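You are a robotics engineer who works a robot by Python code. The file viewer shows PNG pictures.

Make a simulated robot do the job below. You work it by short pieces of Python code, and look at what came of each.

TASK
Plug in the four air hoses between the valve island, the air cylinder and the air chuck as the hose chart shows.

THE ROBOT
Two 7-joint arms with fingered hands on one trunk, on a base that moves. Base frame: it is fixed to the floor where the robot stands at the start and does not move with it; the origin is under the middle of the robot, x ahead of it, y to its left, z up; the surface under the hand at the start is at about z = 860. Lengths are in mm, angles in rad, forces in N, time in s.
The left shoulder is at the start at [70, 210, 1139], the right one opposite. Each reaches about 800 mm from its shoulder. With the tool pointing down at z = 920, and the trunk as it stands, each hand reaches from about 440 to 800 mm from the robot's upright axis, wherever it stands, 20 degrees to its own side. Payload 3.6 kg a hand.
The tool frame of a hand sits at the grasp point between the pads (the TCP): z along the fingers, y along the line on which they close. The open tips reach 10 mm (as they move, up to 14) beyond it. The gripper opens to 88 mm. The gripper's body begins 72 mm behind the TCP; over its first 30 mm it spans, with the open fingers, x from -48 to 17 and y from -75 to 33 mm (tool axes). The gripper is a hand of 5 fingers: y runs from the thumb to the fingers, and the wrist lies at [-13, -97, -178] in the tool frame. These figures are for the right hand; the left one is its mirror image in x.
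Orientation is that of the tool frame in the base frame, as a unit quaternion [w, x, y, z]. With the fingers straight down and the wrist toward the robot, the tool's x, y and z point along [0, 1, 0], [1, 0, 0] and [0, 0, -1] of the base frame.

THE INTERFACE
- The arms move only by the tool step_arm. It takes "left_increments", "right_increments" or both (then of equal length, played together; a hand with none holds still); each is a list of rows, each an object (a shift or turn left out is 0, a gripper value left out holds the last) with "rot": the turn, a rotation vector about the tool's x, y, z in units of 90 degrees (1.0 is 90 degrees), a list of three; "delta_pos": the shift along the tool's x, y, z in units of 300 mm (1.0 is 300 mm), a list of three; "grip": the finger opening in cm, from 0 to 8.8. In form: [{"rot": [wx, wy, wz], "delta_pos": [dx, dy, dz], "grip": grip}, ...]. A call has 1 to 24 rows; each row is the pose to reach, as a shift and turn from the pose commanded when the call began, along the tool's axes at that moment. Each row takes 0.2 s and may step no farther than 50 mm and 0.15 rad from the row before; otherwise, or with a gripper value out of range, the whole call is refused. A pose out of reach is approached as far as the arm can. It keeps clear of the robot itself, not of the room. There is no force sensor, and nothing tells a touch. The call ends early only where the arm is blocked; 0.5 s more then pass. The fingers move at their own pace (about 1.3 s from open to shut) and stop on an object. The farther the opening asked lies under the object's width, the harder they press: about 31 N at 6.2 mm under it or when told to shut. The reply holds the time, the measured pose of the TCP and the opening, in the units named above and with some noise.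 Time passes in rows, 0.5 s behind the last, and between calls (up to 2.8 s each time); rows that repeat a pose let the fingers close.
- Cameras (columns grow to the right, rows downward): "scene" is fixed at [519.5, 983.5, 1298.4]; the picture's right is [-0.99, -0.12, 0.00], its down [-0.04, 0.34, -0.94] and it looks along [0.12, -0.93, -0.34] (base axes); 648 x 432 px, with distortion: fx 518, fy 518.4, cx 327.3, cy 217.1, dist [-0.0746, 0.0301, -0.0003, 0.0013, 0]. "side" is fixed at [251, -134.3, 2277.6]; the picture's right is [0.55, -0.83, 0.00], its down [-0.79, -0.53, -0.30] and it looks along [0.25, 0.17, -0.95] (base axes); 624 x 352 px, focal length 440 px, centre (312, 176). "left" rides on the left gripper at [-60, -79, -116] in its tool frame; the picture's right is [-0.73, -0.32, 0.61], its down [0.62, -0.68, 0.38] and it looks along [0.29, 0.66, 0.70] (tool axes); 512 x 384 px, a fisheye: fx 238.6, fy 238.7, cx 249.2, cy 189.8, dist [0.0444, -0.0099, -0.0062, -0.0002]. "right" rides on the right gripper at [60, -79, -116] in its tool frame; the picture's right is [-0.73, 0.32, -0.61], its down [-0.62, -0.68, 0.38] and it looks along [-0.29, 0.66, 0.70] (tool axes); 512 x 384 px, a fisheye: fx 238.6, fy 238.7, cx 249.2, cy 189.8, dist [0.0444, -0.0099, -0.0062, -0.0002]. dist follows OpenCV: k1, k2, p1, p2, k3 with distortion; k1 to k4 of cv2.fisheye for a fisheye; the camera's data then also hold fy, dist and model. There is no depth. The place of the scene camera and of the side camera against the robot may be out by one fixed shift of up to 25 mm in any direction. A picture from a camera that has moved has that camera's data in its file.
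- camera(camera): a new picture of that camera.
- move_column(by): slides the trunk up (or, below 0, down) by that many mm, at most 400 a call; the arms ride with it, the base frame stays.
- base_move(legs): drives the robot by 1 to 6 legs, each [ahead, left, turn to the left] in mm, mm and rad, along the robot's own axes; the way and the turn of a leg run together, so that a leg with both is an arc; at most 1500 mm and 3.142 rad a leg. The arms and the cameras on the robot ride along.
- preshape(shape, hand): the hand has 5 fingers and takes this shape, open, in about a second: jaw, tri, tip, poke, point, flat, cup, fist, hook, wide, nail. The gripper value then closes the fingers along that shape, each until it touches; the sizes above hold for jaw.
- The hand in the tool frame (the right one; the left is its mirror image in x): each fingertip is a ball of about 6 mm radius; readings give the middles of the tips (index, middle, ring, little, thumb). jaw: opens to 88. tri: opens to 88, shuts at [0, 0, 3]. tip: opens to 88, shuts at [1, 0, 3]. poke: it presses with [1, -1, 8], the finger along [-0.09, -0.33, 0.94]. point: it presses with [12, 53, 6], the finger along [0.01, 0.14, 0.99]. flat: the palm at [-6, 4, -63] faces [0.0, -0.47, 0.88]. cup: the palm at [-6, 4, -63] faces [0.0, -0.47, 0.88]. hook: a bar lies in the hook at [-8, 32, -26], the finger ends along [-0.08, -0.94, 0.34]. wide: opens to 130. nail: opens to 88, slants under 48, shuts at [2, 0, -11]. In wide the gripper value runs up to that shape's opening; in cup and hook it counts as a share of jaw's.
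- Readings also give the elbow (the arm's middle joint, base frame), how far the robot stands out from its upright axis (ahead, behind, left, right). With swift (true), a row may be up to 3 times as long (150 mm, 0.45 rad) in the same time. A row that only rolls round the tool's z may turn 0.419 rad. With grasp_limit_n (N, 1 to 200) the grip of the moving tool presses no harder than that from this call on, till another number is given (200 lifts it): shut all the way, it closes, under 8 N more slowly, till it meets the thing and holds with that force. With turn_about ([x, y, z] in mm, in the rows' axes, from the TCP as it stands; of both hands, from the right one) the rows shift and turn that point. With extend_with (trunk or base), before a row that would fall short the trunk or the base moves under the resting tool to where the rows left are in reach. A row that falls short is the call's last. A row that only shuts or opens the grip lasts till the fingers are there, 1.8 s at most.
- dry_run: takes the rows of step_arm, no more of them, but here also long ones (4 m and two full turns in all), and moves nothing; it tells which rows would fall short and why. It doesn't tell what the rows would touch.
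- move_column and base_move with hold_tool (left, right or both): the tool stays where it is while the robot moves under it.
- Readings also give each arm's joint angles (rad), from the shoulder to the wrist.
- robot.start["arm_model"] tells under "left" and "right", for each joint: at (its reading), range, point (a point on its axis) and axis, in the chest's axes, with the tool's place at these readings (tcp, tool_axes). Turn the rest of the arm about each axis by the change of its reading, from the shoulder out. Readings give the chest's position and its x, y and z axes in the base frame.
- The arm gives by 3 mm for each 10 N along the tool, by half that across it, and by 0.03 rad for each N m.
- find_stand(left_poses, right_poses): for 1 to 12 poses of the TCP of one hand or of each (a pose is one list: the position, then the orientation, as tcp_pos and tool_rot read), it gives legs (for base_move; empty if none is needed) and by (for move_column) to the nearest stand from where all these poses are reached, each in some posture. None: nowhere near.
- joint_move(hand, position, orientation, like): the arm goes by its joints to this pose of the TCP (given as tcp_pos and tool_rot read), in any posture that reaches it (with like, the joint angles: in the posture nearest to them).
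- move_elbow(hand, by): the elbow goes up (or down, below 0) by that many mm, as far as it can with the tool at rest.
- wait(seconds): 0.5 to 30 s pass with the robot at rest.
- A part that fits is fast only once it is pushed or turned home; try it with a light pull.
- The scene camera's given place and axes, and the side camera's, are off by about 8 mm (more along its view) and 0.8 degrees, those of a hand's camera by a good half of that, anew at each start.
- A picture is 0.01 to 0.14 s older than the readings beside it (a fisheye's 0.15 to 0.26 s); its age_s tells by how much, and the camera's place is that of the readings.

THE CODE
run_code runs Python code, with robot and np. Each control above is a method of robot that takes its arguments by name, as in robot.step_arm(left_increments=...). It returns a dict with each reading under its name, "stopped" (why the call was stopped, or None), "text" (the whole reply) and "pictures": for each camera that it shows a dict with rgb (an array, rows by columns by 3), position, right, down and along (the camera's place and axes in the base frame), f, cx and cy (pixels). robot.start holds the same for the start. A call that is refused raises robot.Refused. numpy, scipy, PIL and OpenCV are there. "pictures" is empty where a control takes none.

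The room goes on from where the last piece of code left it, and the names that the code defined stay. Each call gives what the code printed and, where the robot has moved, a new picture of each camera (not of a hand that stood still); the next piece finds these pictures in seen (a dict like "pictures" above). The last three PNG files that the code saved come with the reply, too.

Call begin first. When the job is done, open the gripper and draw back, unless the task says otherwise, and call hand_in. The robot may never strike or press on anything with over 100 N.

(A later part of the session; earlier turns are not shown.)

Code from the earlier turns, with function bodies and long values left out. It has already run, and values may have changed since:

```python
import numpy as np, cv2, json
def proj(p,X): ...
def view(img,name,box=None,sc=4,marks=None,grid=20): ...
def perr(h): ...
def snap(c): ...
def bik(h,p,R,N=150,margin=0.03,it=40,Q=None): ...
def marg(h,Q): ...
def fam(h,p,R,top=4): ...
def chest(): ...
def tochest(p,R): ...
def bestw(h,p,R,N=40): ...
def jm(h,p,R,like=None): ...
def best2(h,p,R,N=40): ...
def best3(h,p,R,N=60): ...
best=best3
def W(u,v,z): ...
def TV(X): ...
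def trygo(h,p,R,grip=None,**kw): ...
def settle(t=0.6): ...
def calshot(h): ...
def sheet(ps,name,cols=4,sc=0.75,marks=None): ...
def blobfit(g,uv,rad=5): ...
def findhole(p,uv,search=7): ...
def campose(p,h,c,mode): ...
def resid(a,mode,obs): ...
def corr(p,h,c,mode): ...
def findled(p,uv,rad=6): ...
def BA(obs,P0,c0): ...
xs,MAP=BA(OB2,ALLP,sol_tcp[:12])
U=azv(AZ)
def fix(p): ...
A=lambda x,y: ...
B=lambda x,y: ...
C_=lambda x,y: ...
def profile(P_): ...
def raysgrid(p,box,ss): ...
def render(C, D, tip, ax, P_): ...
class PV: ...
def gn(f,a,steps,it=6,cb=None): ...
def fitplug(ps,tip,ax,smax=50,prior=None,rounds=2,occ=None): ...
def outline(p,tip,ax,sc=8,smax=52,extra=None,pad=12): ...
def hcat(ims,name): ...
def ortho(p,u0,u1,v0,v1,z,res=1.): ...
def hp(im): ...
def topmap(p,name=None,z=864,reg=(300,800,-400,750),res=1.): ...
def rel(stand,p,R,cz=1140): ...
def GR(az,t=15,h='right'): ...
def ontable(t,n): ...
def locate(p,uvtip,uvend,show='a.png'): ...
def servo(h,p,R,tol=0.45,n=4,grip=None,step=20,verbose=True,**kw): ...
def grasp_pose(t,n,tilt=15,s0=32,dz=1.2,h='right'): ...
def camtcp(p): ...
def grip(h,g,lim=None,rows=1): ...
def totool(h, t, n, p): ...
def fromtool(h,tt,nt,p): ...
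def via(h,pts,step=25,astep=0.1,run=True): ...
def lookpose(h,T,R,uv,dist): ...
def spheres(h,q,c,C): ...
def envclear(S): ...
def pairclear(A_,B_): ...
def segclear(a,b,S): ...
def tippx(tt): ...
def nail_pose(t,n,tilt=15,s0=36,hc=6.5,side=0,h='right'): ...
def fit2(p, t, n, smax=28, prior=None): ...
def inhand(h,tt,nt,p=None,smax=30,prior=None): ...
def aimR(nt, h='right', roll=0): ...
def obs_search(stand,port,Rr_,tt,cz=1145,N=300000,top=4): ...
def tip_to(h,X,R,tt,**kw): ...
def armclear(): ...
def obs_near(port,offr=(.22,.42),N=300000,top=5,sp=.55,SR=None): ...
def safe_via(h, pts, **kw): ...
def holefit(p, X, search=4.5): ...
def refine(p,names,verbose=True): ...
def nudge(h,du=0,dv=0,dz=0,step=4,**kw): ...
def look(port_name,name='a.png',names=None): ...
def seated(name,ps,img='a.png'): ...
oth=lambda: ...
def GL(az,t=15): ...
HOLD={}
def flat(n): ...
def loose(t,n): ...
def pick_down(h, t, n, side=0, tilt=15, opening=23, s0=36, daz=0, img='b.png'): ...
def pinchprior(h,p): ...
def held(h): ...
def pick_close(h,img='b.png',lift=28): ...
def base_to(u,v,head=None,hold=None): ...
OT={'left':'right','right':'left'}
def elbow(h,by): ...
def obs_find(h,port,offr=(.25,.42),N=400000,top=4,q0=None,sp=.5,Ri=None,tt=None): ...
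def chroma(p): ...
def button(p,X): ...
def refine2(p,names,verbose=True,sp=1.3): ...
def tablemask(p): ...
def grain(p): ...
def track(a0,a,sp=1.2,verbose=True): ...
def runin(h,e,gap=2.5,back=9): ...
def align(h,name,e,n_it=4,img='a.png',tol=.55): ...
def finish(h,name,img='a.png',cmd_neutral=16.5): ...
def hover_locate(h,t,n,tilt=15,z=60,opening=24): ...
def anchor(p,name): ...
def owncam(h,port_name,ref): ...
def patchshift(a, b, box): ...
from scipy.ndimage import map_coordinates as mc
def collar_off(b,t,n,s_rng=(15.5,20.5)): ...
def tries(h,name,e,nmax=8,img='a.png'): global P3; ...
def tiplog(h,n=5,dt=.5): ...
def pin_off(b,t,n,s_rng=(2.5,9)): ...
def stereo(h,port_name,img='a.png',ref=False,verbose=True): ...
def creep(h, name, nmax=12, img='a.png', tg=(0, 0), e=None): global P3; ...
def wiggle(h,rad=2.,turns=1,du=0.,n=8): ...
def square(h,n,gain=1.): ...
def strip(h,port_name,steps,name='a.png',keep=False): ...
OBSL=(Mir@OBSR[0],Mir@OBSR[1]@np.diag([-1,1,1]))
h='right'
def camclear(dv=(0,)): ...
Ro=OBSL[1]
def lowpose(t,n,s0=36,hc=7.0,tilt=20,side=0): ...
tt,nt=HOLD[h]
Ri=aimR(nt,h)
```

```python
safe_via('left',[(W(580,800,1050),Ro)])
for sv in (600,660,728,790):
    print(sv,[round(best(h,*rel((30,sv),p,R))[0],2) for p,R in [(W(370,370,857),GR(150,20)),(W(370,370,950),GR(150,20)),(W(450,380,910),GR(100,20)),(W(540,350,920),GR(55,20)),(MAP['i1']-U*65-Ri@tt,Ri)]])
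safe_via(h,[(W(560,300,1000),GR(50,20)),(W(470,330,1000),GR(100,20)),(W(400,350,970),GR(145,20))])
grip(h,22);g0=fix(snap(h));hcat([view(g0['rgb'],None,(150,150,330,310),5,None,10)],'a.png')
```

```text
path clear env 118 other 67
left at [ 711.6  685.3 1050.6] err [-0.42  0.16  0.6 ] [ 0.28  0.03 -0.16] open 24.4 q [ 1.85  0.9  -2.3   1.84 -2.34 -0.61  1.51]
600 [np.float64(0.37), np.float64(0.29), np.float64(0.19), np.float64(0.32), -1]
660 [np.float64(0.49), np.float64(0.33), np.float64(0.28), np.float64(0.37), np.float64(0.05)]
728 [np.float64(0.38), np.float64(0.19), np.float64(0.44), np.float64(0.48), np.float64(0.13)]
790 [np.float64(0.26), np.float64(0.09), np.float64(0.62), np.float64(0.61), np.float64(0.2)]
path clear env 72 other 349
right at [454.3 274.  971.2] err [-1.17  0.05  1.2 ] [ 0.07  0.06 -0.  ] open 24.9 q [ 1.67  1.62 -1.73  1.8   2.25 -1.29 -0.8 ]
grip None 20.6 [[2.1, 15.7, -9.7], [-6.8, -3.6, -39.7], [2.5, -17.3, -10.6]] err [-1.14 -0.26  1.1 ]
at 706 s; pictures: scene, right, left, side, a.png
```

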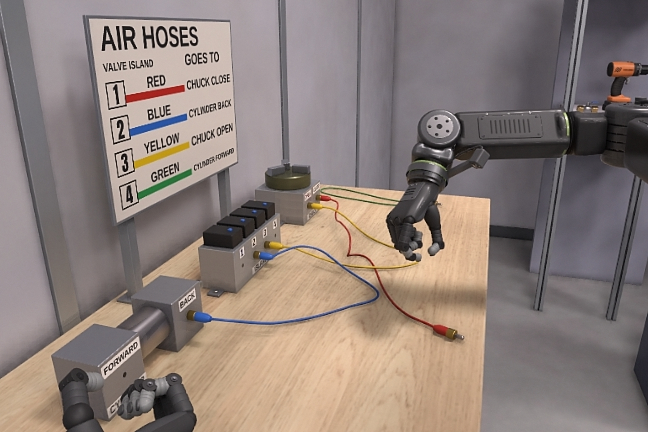

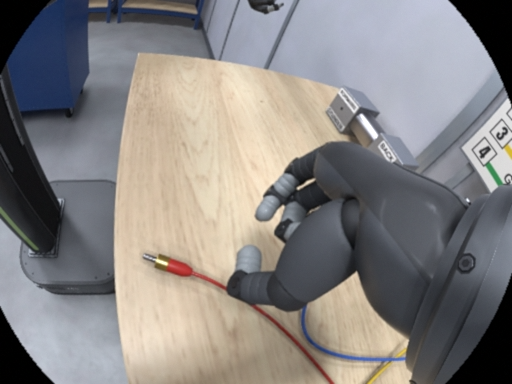

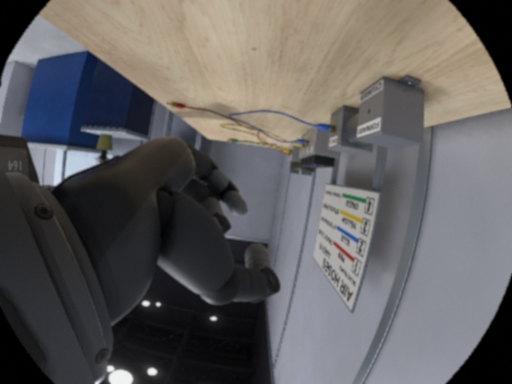

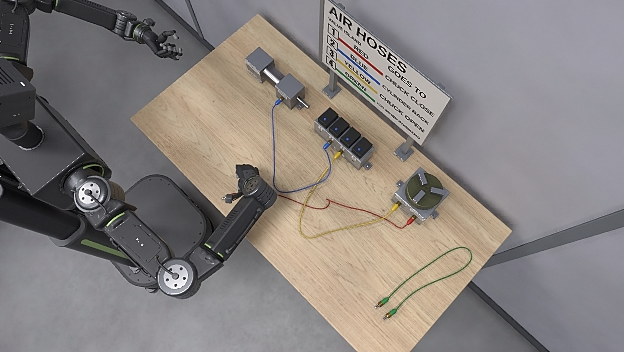

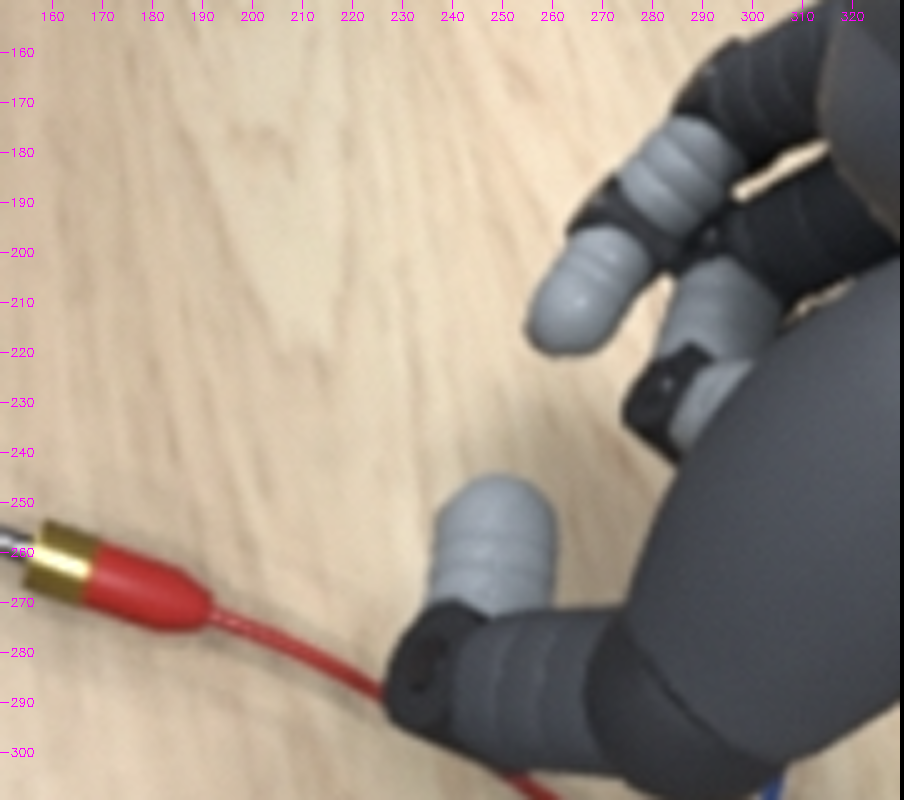

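```python
t1,n1=locate(g0,(143,256),(191,272),None)
r=hover_locate(h,t1,n1,tilt=20,z=50,opening=23)
if r is not None:
    t1,n1=r
    r=pick_down(h,t1,n1,tilt=20,opening=23,s0=36)
```

```text
tip [331.7  382.04 866.95] az 154.1605161676106 pitch -0.7686145719334787
path clear env 44 other 398
right at [421.4 297.9 905.4] err [-0.09  0.41 -0.28] [0.13 0.19 0.13] open 21.2 q [ 1.55  1.63 -1.82  1.88  2.24 -1.2  -1.  ]
grip None 21.8 [[2.6, 17.2, -9.4], [-7.4, -3.7, -39.3], [1.8, -18.5, -11.3]] err [-0.26  0.37 -0.38]
found [333.35 383.19 866.55] az 150.4 pitch -3.6
moved by [ 0.11  0.11 -0.69] az 150.3 pitch -5.2
command offset [ 1.47 -0.46 -0.42]
right at [423.3 294.5 855.8] err [-0.06 -1.35  2.84] [-0.12  0.01  0.2 ] open 22.7 q [ 1.45  1.6  -1.9   1.83  2.26 -1.03 -1.08]
in tool [36.49 -0.25  2.26] [ 0.91 -0.    0.42] [[2.1, 17.1, -10.7], [2.1, -17.7, -12.5]]
at 713 s; pictures: scene, right, side, b.png
```

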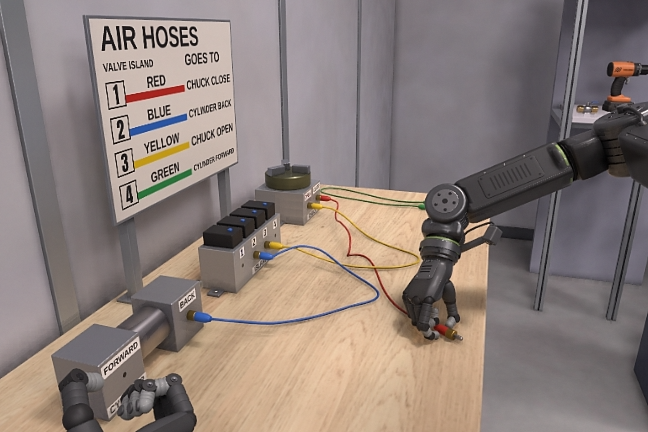

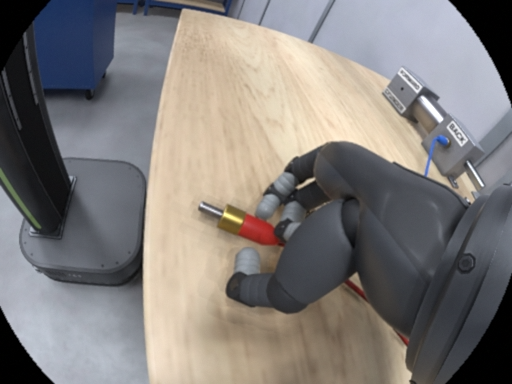

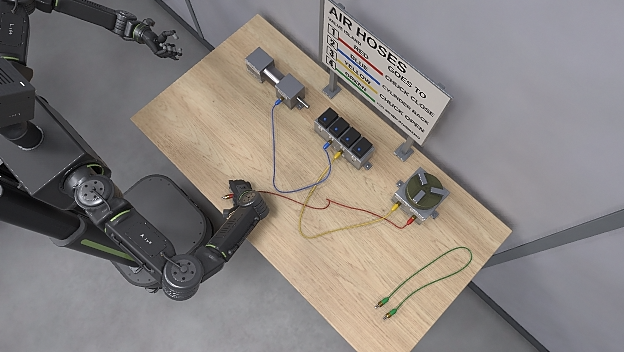

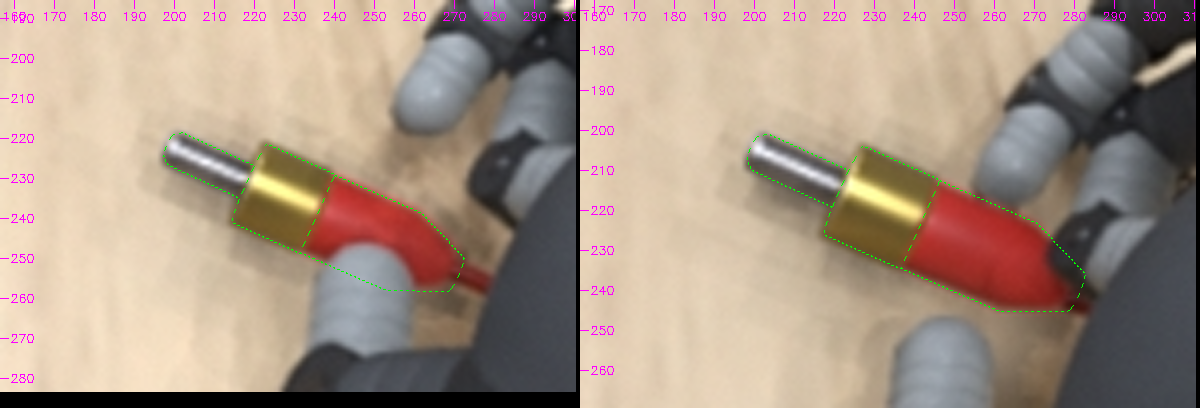

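```python
pick_close(h)
via(h,[(W(385,358,940),GR(140,20)),(W(450,380,990),GR(112,20)),(W(510,385,995),GR(85,20))],step=14)
i=held(h)
s=snap('scene');hcat([view(s['rgb'],None,(200,180,480,360),4,None,20)],'c.png')
topmap(snap('side'),'a.png')
```

```text
grip None 13.2 [[3.1, 9.5, -10.9], [-7.4, -3.0, -40.0], [1.6, -13.8, -11.5]] err [-0.5   0.16  2.44]
in hand tip [37.2   0.11  1.41] px [199.63 202.93] yaw 2.8 pitch 21.7 finger offs [[12.0, 0.7], [-11.0, 0.5]] open 9.8
grip None 8.8 [[1.9, 9.9, -10.3], [-7.2, -2.7, -46.0], [2.2, -13.4, -10.9]] err [-0.61 -0.36  0.24]
in hand tip [37.    0.31  1.85] px [199.71 203.15] yaw 2.6 pitch 21.6 finger offs [[11.3, 1.3], [-12.0, 1.1]] open 8.8
right at [568.4 289.1 994.4] err [-1.52  0.1  -0.6 ] [-0.19  0.1   0.23] open 9.2 q [ 1.53  1.54 -1.52  2.05  1.44 -0.87  0.74]
in hand tip [37.83  0.73  0.51] px [199.95 200.97] yaw 3.5 pitch 20.4 finger offs [[11.5, 2.2], [-11.8, 0.8]] open 9.2
at 720 s; pictures: scene, right, side, b.png, c.png, a.png
```

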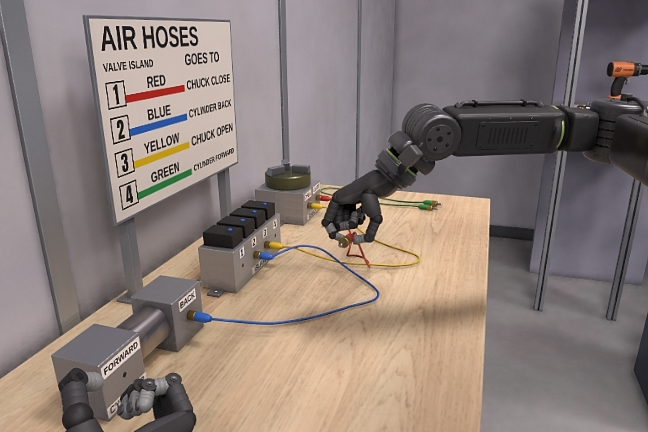

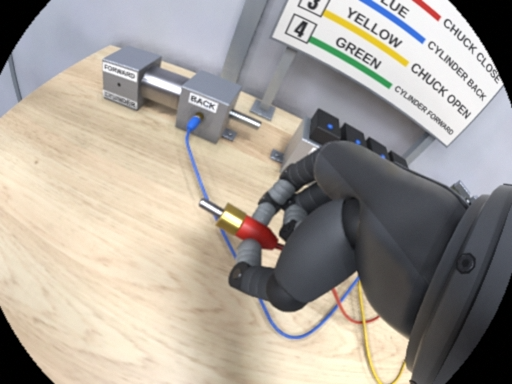

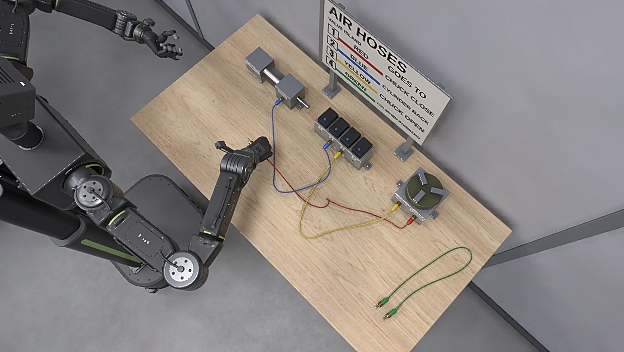

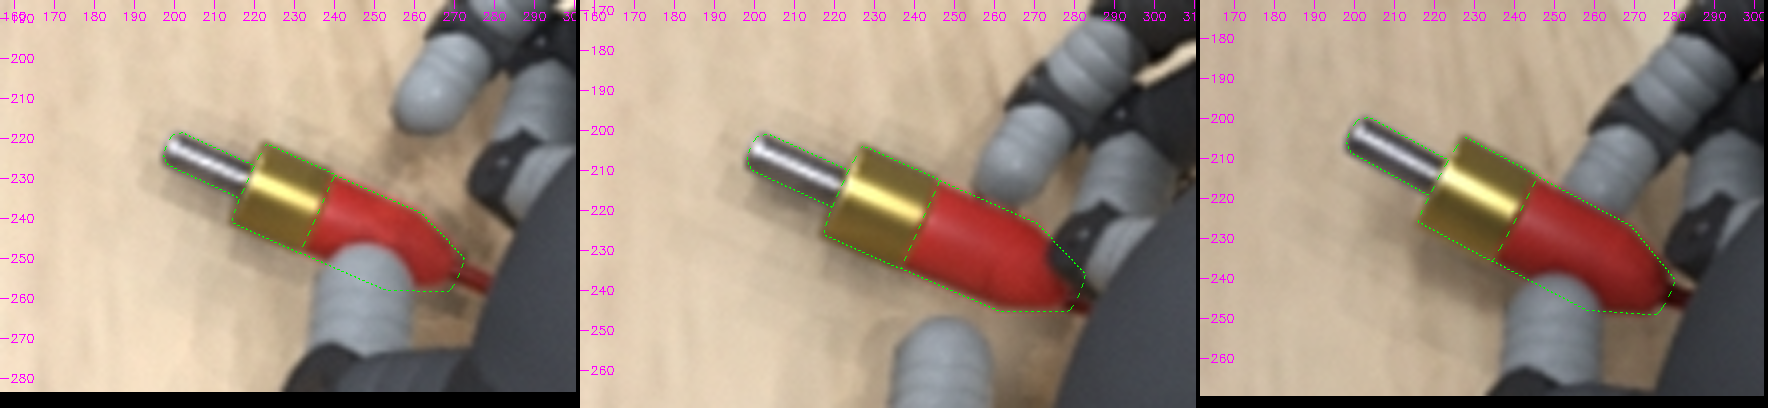

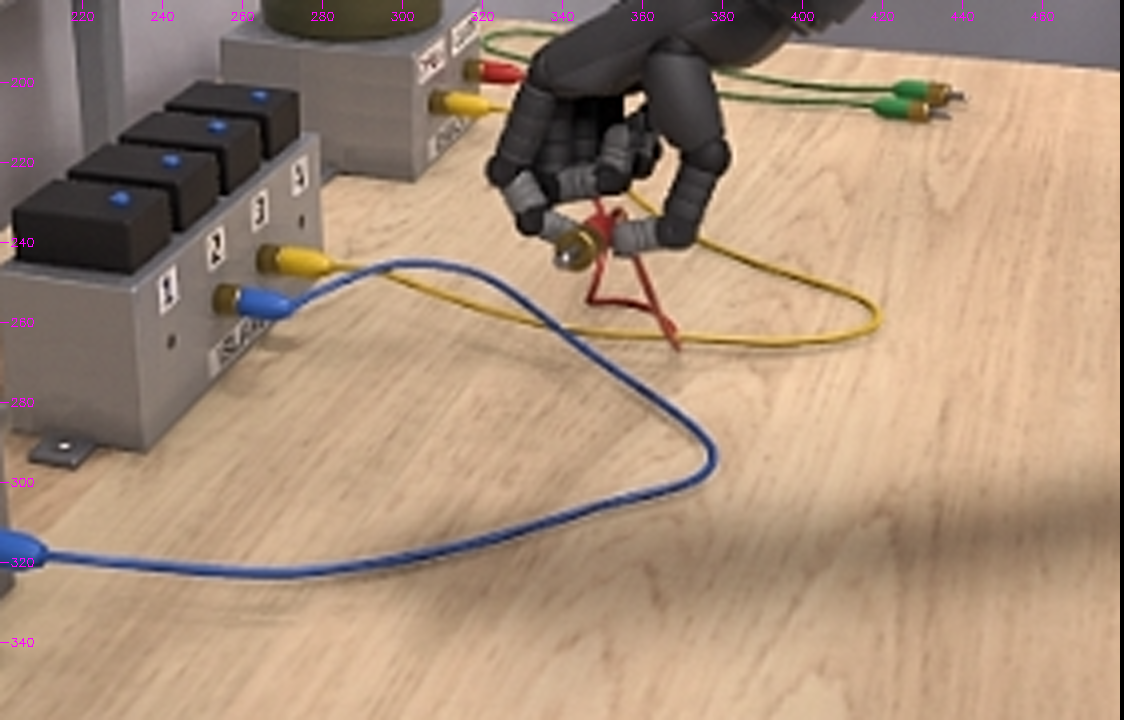

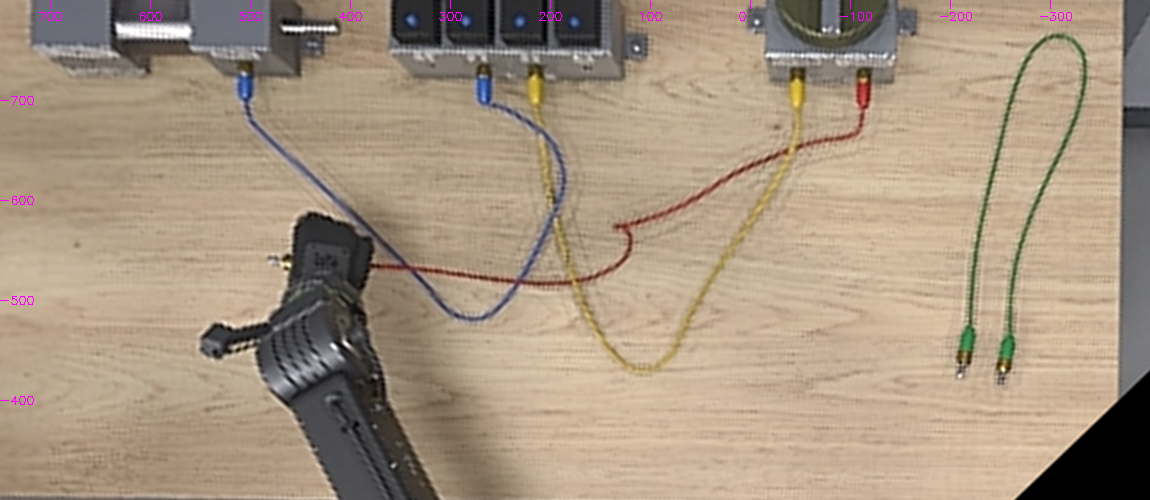

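```python
base_to(30,795,hold='right')
tt,nt=HOLD[h];Ri=aimR(nt,h);X=MAP['i1']
via(h,[(W(575,375,970),GR(55,20)),(W(615,340,925),GR(22,20)),(X-U*55-Ri@tt,Ri)],step=12)
grip(h,0,12,2);i=held(h)
s=snap('scene');hcat([view(s['rgb'],None,(200,180,480,360),3,None,20),i],'c.png')
topmap(snap('side'),'a.png')
```

```text
base None U,V 31 794 head -11.1 chest z 1155.4 L [ 576.91  865.84 1051.1 ] R [508.45 383.91 994.2 ]
right at [672.8 191.5 892. ] err [-1.14 -0.61  2.13] [ 0.07  0.28 -0.04] open 9.3 q [ 1.34  1.04 -1.55  1.39  0.74 -1.32  2.15]
grip None 8.7 [[3.3, 9.0, -10.1], [-6.9, -1.4, -48.6], [3.5, -13.3, -11.7]] err [-0.94 -0.69  2.23]
in hand tip [38.2   0.03 -0.36] px [199.6  200.93] yaw 3.2 pitch 19.2 finger offs [[10.9, 2.0], [-11.3, 0.9]] open 8.7
at 728 s; pictures: scene, right, left, side, c.png, a.png
```

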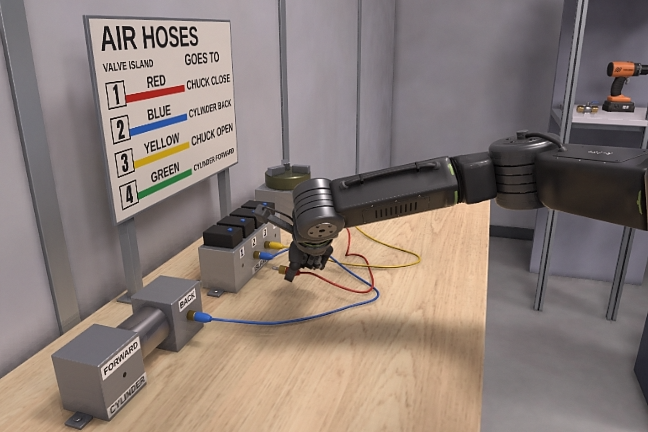

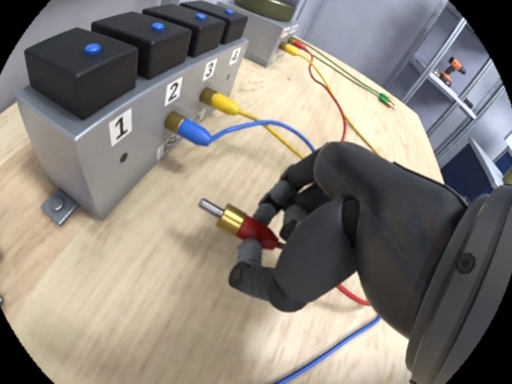

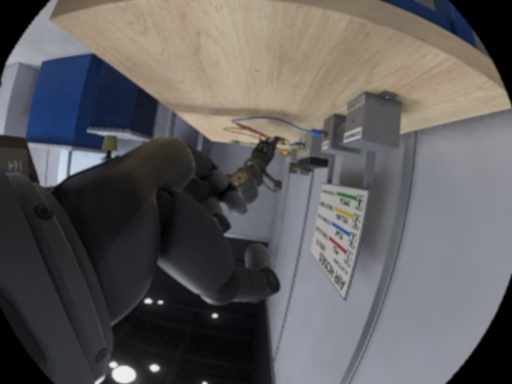

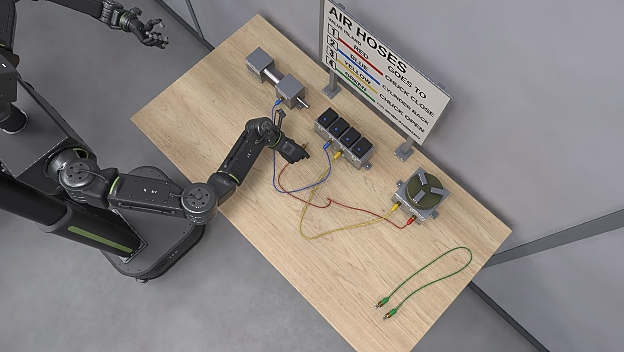

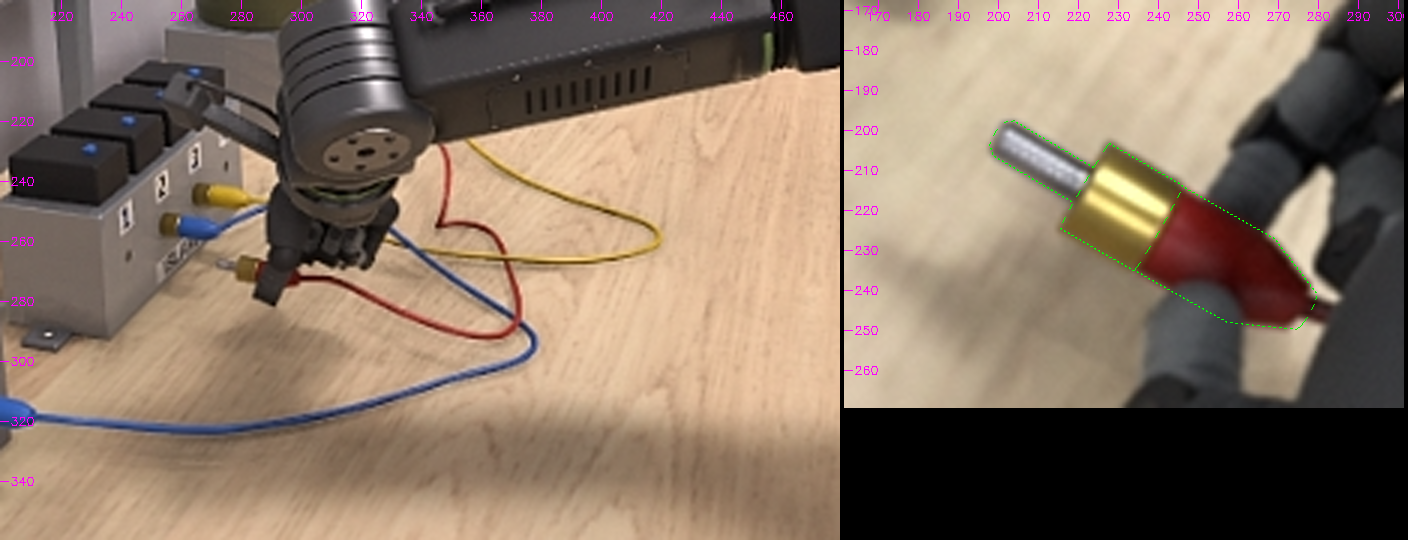

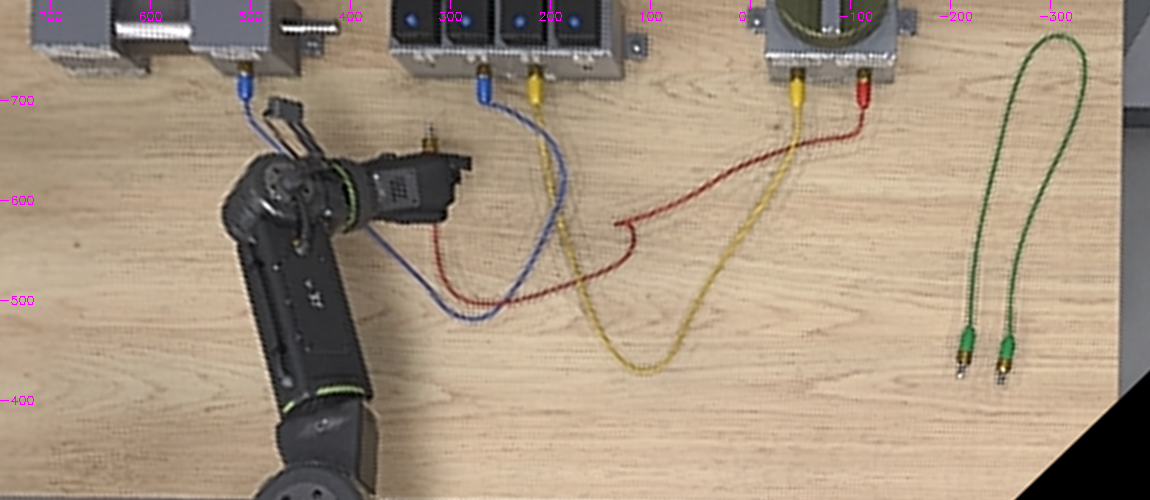

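```python
_collar_both=collar_off
CMODE='low'
def collar_off(b,t,n,s_rng=(15.5,20.5)):
    if CMODE=='both': return _collar_both(b,t,n,s_rng)
    c=t-n*18;r=(c-b['position'])/np.linalg.norm(c-b['position']);e=np.cross(r,n);e/=np.linalg.norm(e)
    if e[2]<0:e=-e
    ws=np.arange(-18,18.01,.25);ss=np.arange(s_rng[0],s_rng[1],.5)
    X=t-ss[:,None,None]*n+ws[None,:,None]*e;uv=proj(b,X.reshape(-1,3));im=b['rgb'].astype(np.float32)
    pr=np.stack([mc(im[...,i],[uv[:,1],uv[:,0]],order=3).reshape(len(ss),-1).mean(0) for i in range(3)],1)
    wi=-7.;sg=-1
    for _ in range(4):
        f=lambda w:np.array([np.interp(w,ws,pr[:,i]) for i in range(3)])
        ci,co=f(wi-sg*2.8),f(wi+sg*2.8);Wt=np.array([[.2,.2,.2],[1,0,-1],[0,1,-1]]);dv=Wt@(ci-co)
        g=wi+np.arange(-2.8,2.81,.1);al=np.array([(Wt@(f(w)-co))@dv/(dv@dv) for w in g]);wi=g[0]+(1-al).clip(0,1).mean()*5.6
    return wi+6.9,13.6,e
po=X+OBSL[0]
ok=safe_via('left',[(po+W(0,140,70),Ro),(po+W(5,45,75),Ro)])
tt,nt=HOLD[h];Ri=aimR(nt,h);tip_to(h,X-U*35,Ri,tt,step=6,astep=.02);settle()
armclear()
e,n=stereo(h,'i1','a.png')
```

```text
path clear env 121 other 56
left at [ 688.4  424.3 1061.1] err [-0.48 -1.69 -1.  ] [ 0.28  0.03 -0.16] open 24.4 q [ 1.48  0.07 -1.74  1.32 -1.89 -0.13  1.1 ]
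right at [691.2 187.  891. ] err [-2.04 -1.1   1.3 ] [-0.02  0.34  0.35] open 8.6 q [ 1.35  0.96 -1.54  1.26  0.76 -1.32  2.08]
clear env L 122 R 31 pair 52
right 432 res [('i1', [-0.0, -0.0]), ('i4', [-0.1, -0.2]), ('l1', [0.1, 0.1]), ('l2', [-0.1, 0.1]), ('l3', [0.2, -0.0])] shift [-1.03  0.33  0.45] rot [ 0.04  0.03 -0.03]
   anchors []
left 433 res [('i1', [0.1, -0.0])] shift [-0.51 -0.28  0.34] rot [-0.02  0.   -0.03]
TIP [-37.47   0.91   2.34] yaw 3.4 pitch 2.1 collar 1.0 w 13.6 pin 0.5 (0.30 0.12) px [198.8 202.4] d 136.2
at 733 s; pictures: scene, right, left, side, a.png
```

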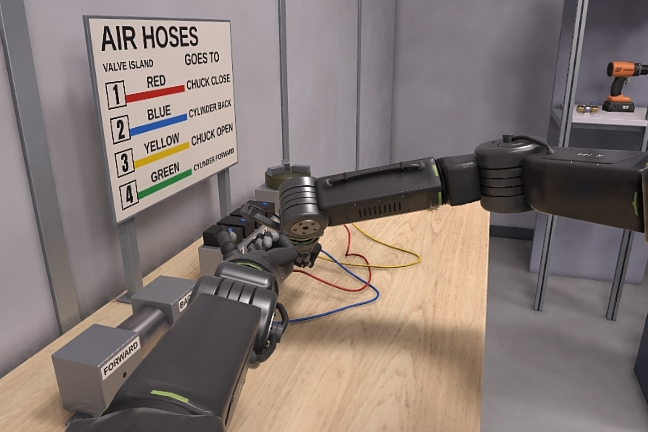

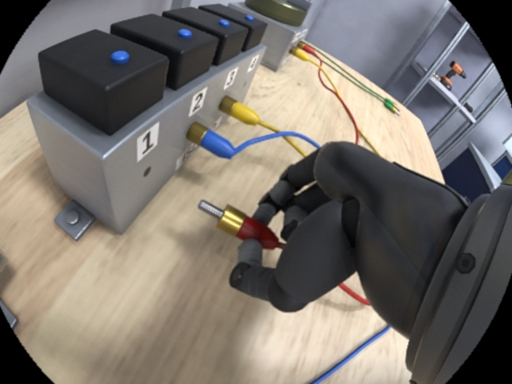

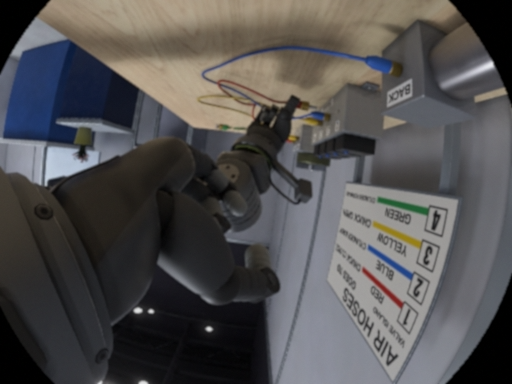

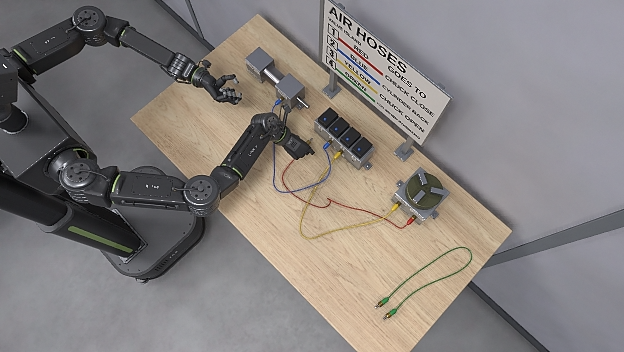

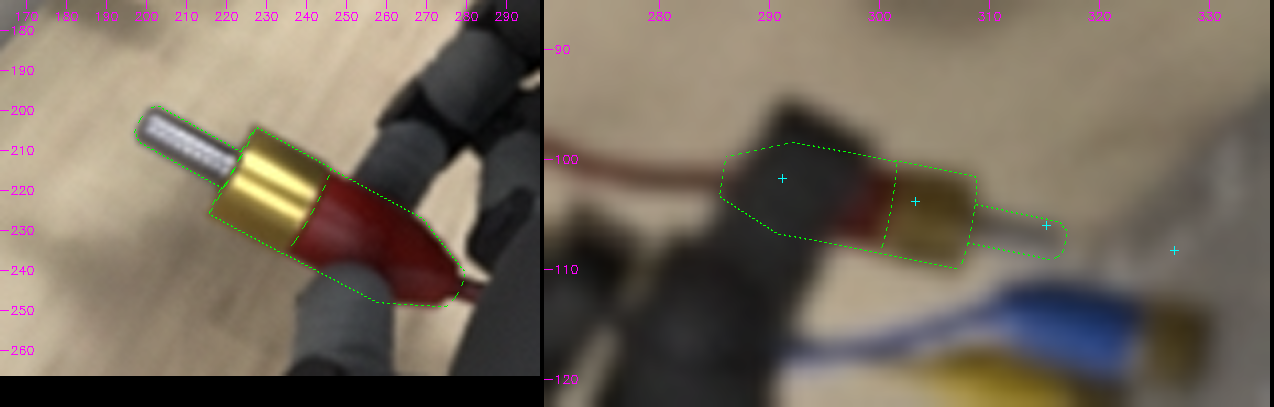

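```python
square(h,n,0.7);settle()
e,n=stereo(h,'i1','a.png')
if np.degrees(np.arccos(n@U))>1.8:
    square(h,n,0.7);settle();e,n=stereo(h,'i1','a.png')
```

```text
turn by [-0.    1.46 -2.36]
right at [691.6 189.2 891.1] err [-1.45 -0.44  0.49] [-0.14 -0.2   0.16] open 8.8 q [ 1.35  0.93 -1.54  1.24  0.77 -1.36  2.1 ]
right 434 res [('i1', [-0.0, -0.1]), ('i4', [-0.0, -0.2]), ('l1', [0.0, 0.3]), ('l2', [-0.2, 0.1]), ('l3', [0.2, -0.1])] shift [-1.06  0.31  0.86] rot [ 0.07  0.02 -0.03]
   anchors []
left 435 res [('i1', [0.1, -0.0])] shift [-0.54 -0.26  0.27] rot [-0.02  0.   -0.03]
TIP [-37.29   1.48   1.95] yaw 1.2 pitch 0.4 collar 0.3 w 13.6 pin -0.0 (0.33 0.14) px [198.3 203.3] d 136.1
at 736 s; pictures: scene, side, a.png
```

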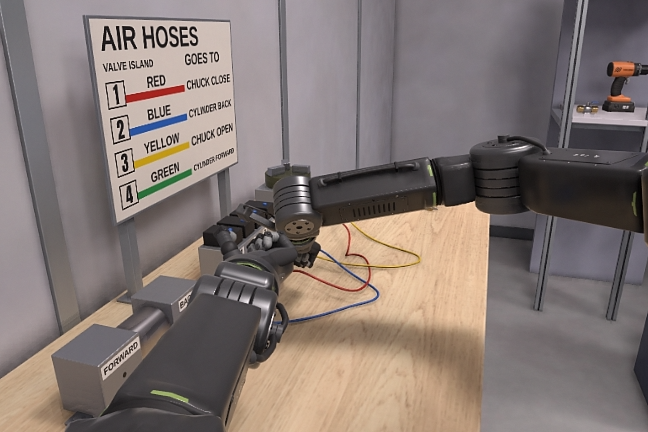

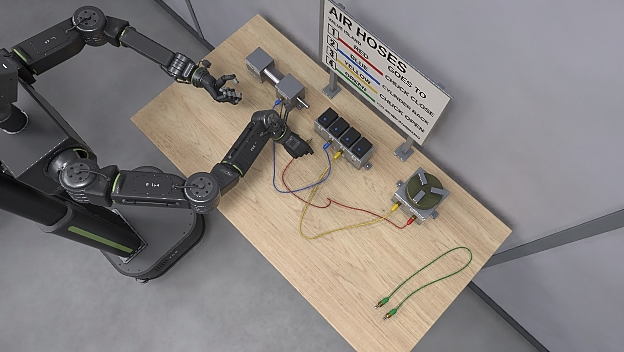

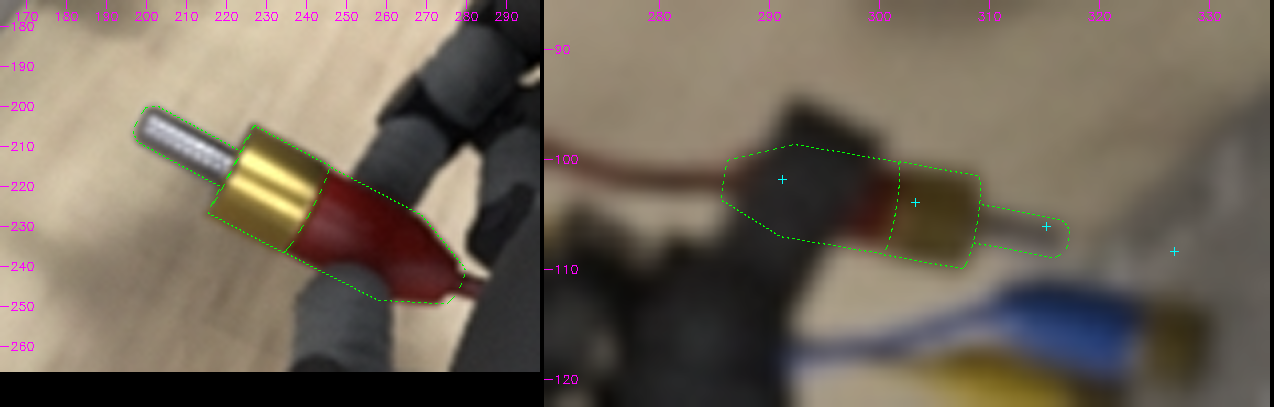

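```python
def zoom2(h,name,img='b.png'):
    a=snap(h);b=snap(OT[h]);uv=proj(HOLD['refb'],MAP[name])[0].astype(int)
    rgb=np.clip(b['rgb'].astype(float)*2.0,0,255).astype(np.uint8)
    hcat([view(a['rgb'],None,(180,180,260,250),7,None,10),view(rgb,None,(uv[0]-25,uv[1]-17,uv[0]+15,uv[1]+18),14,None,10)],img)
runin(h,e,5,9);settle()
ok=creep(h,'i1');print(ok)
zoom2(h,'i1');print(TV(perr(h)[0]))
```

```text
TIP [-3.75 -0.4  -0.92] yaw 0.1 pitch 0.3 collar 0.7 w 13.6 pin -0.4 (0.26 0.02) px [198.6 202.4] d 136.6
TIP [-2.64 -0.54  0.91] yaw 0.2 pitch 0.7 collar 1.0 w 13.6 pin -0.1 (0.25 0.01) px [198.6 202.1] d 136.3
TIP [-1.79  0.33  0.52] yaw 0.2 pitch 0.9 collar 1.2 w 13.6 pin -0.2 (0.22 0.02) px [198.7 202. ] d 136.0
TIP [ 1.52 -2.83 -4.14] yaw -5.2 pitch -7.3 collar 2.5 w 13.6 pin 3.8 (0.32 0.01) px [204.  204.6] d 140.3
MISS
False
[-1.51 -0.66  0.39]
at 744 s; pictures: scene, right, side, a.png, b.png
```

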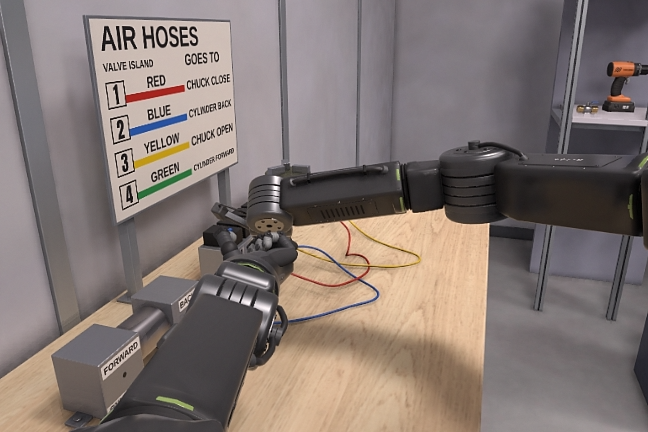

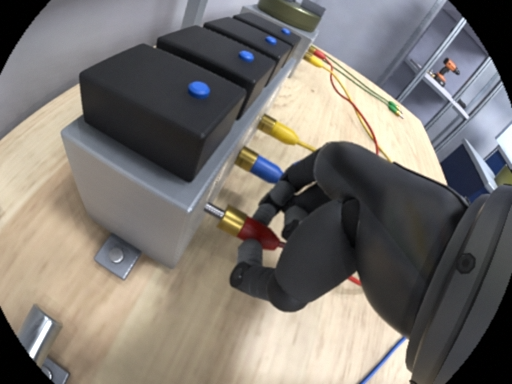

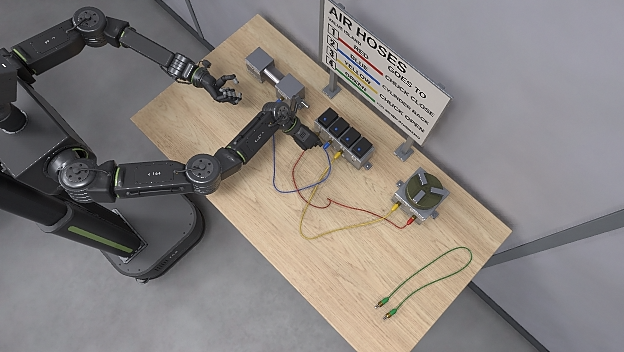

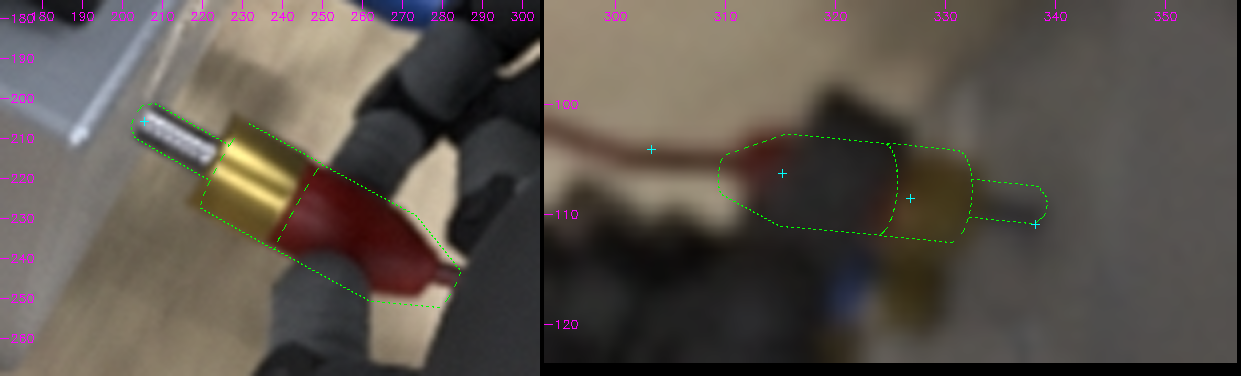

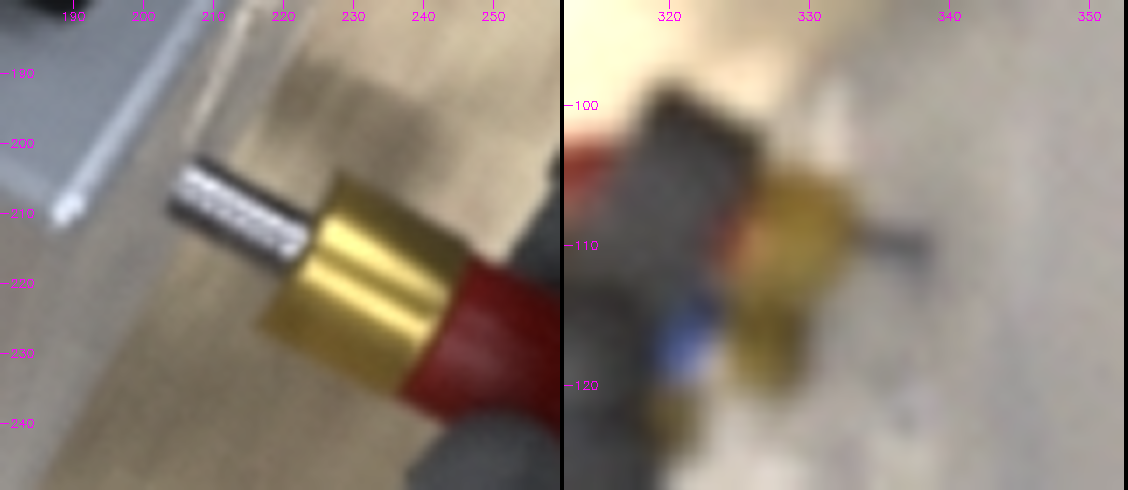

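```python
strip(h,'i1',[3.5])
grip(h,0,22,2)
strip(h,'i1',[None,4,3],keep=True)
```

```text
cmd U 9.0 lag -0.4 err [-0.29 -0.93  0.59] open 8.2
grip None 7.8 [[3.5, 9.2, -10.5], [-7.2, -2.1, -49.8], [3.3, -10.9, -12.2]] err [ 0.07 -0.66  0.89]
cmd U 9.0 lag -0.1 err [ 0.07 -0.66  0.89] open 7.8
cmd U 13.0 lag -2.6 err [-3.32 -0.65 -0.51] open 7.9
cmd U 16.0 lag -4.6 err [-5.69 -2.47  1.59] open 7.9
at 748 s; pictures: scene, right, side, a.png
```

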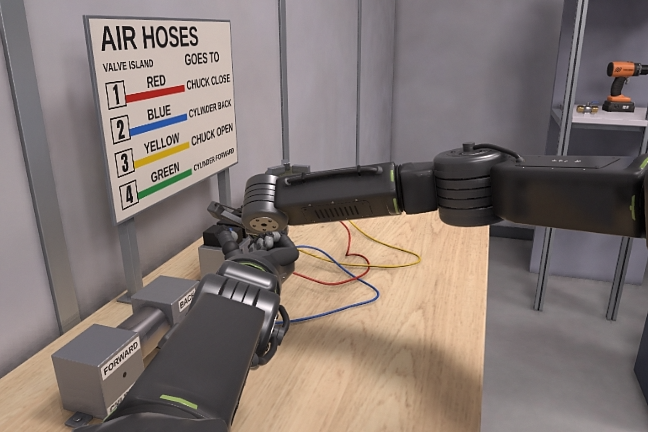

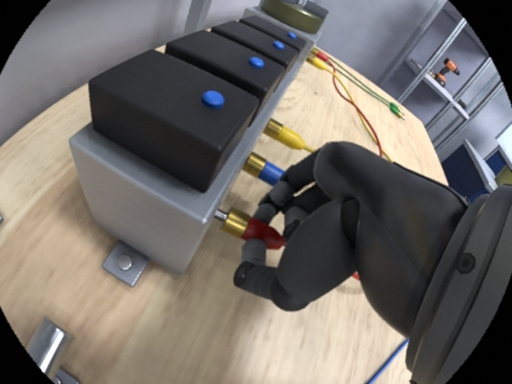

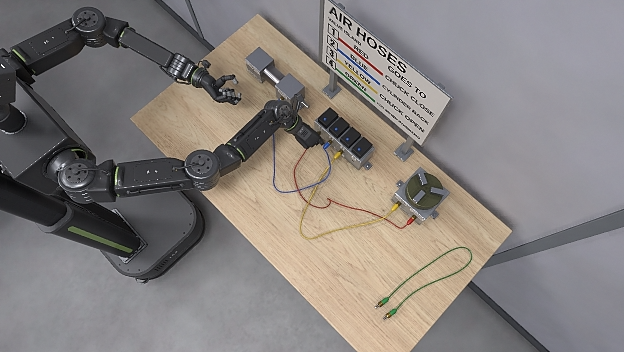

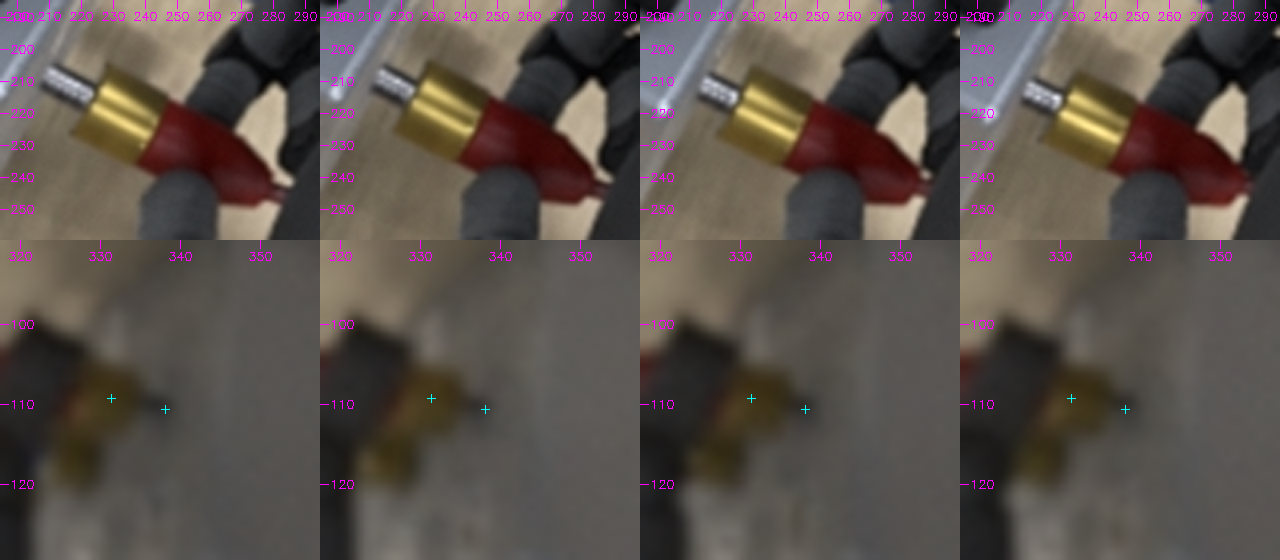

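```python
strip(h,'i1',[(1.5,1.3,-.3),(2.2,.4,0),(2.0,0,0)])
```

```text
cmd U 17.5 lag -1.7 err [-2.32 -2.59  0.59] open 7.9
cmd U 19.7 lag -3.7 err [-4.38 -2.05  1.09] open 7.9
cmd U 21.7 lag -5.3 err [-5.03 -2.83  1.29] open 8.0
at 751 s; pictures: scene, right, side, a.png
```

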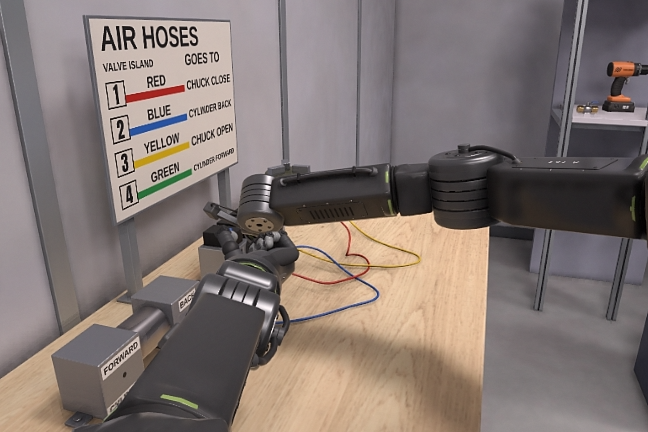

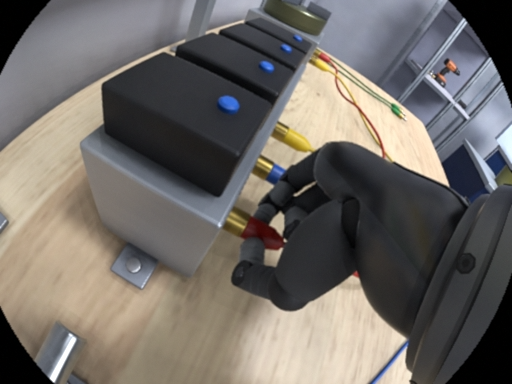

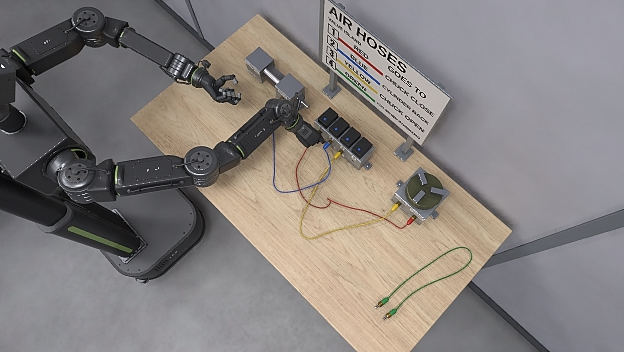

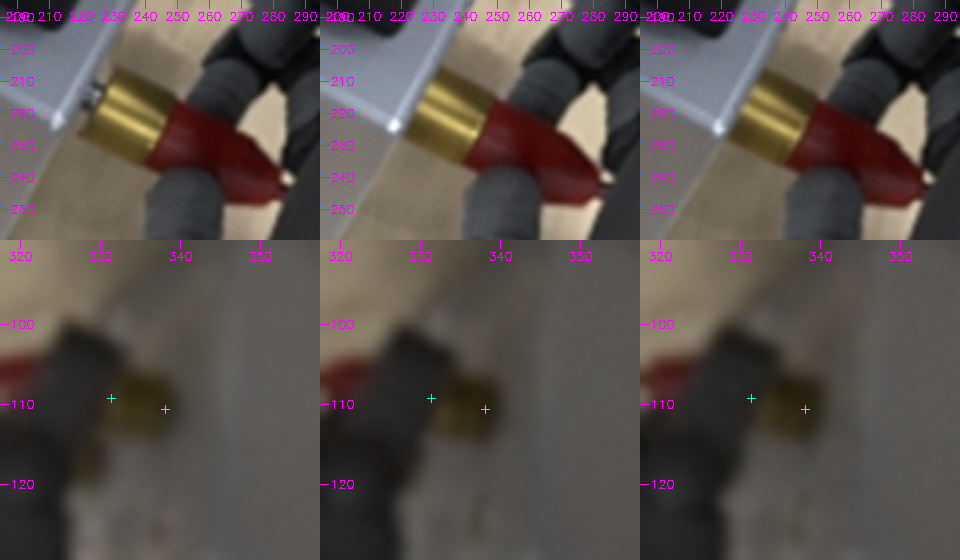

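```python
nudge(h,-2,-1.0,0,step=1.5,verbose=False)
finish(h,'i1','a.png',16.5)
```

```text
grip None 8.4 [[2.3, 8.6, -11.1], [-7.2, -2.1, -49.8], [3.3, -12.4, -12.1]] err [-0.92 -1.41  0.49]
cmd U 16.5 lag -0.9 err [-0.92 -1.41  0.49] open 8.4
cmd U 11.5 lag 1.6 err [ 1.06 -0.43 -0.01] open 8.6
grip None 23.6 [[3.0, 18.2, -9.2], [-7.0, -3.1, -39.9], [1.7, -18.3, -11.2]] err [-1.22 -0.93  1.09]
right collar gap -0.00 mm
left collar gap -1.75 mm
at 761 s; pictures: scene, right, side, a.png
```

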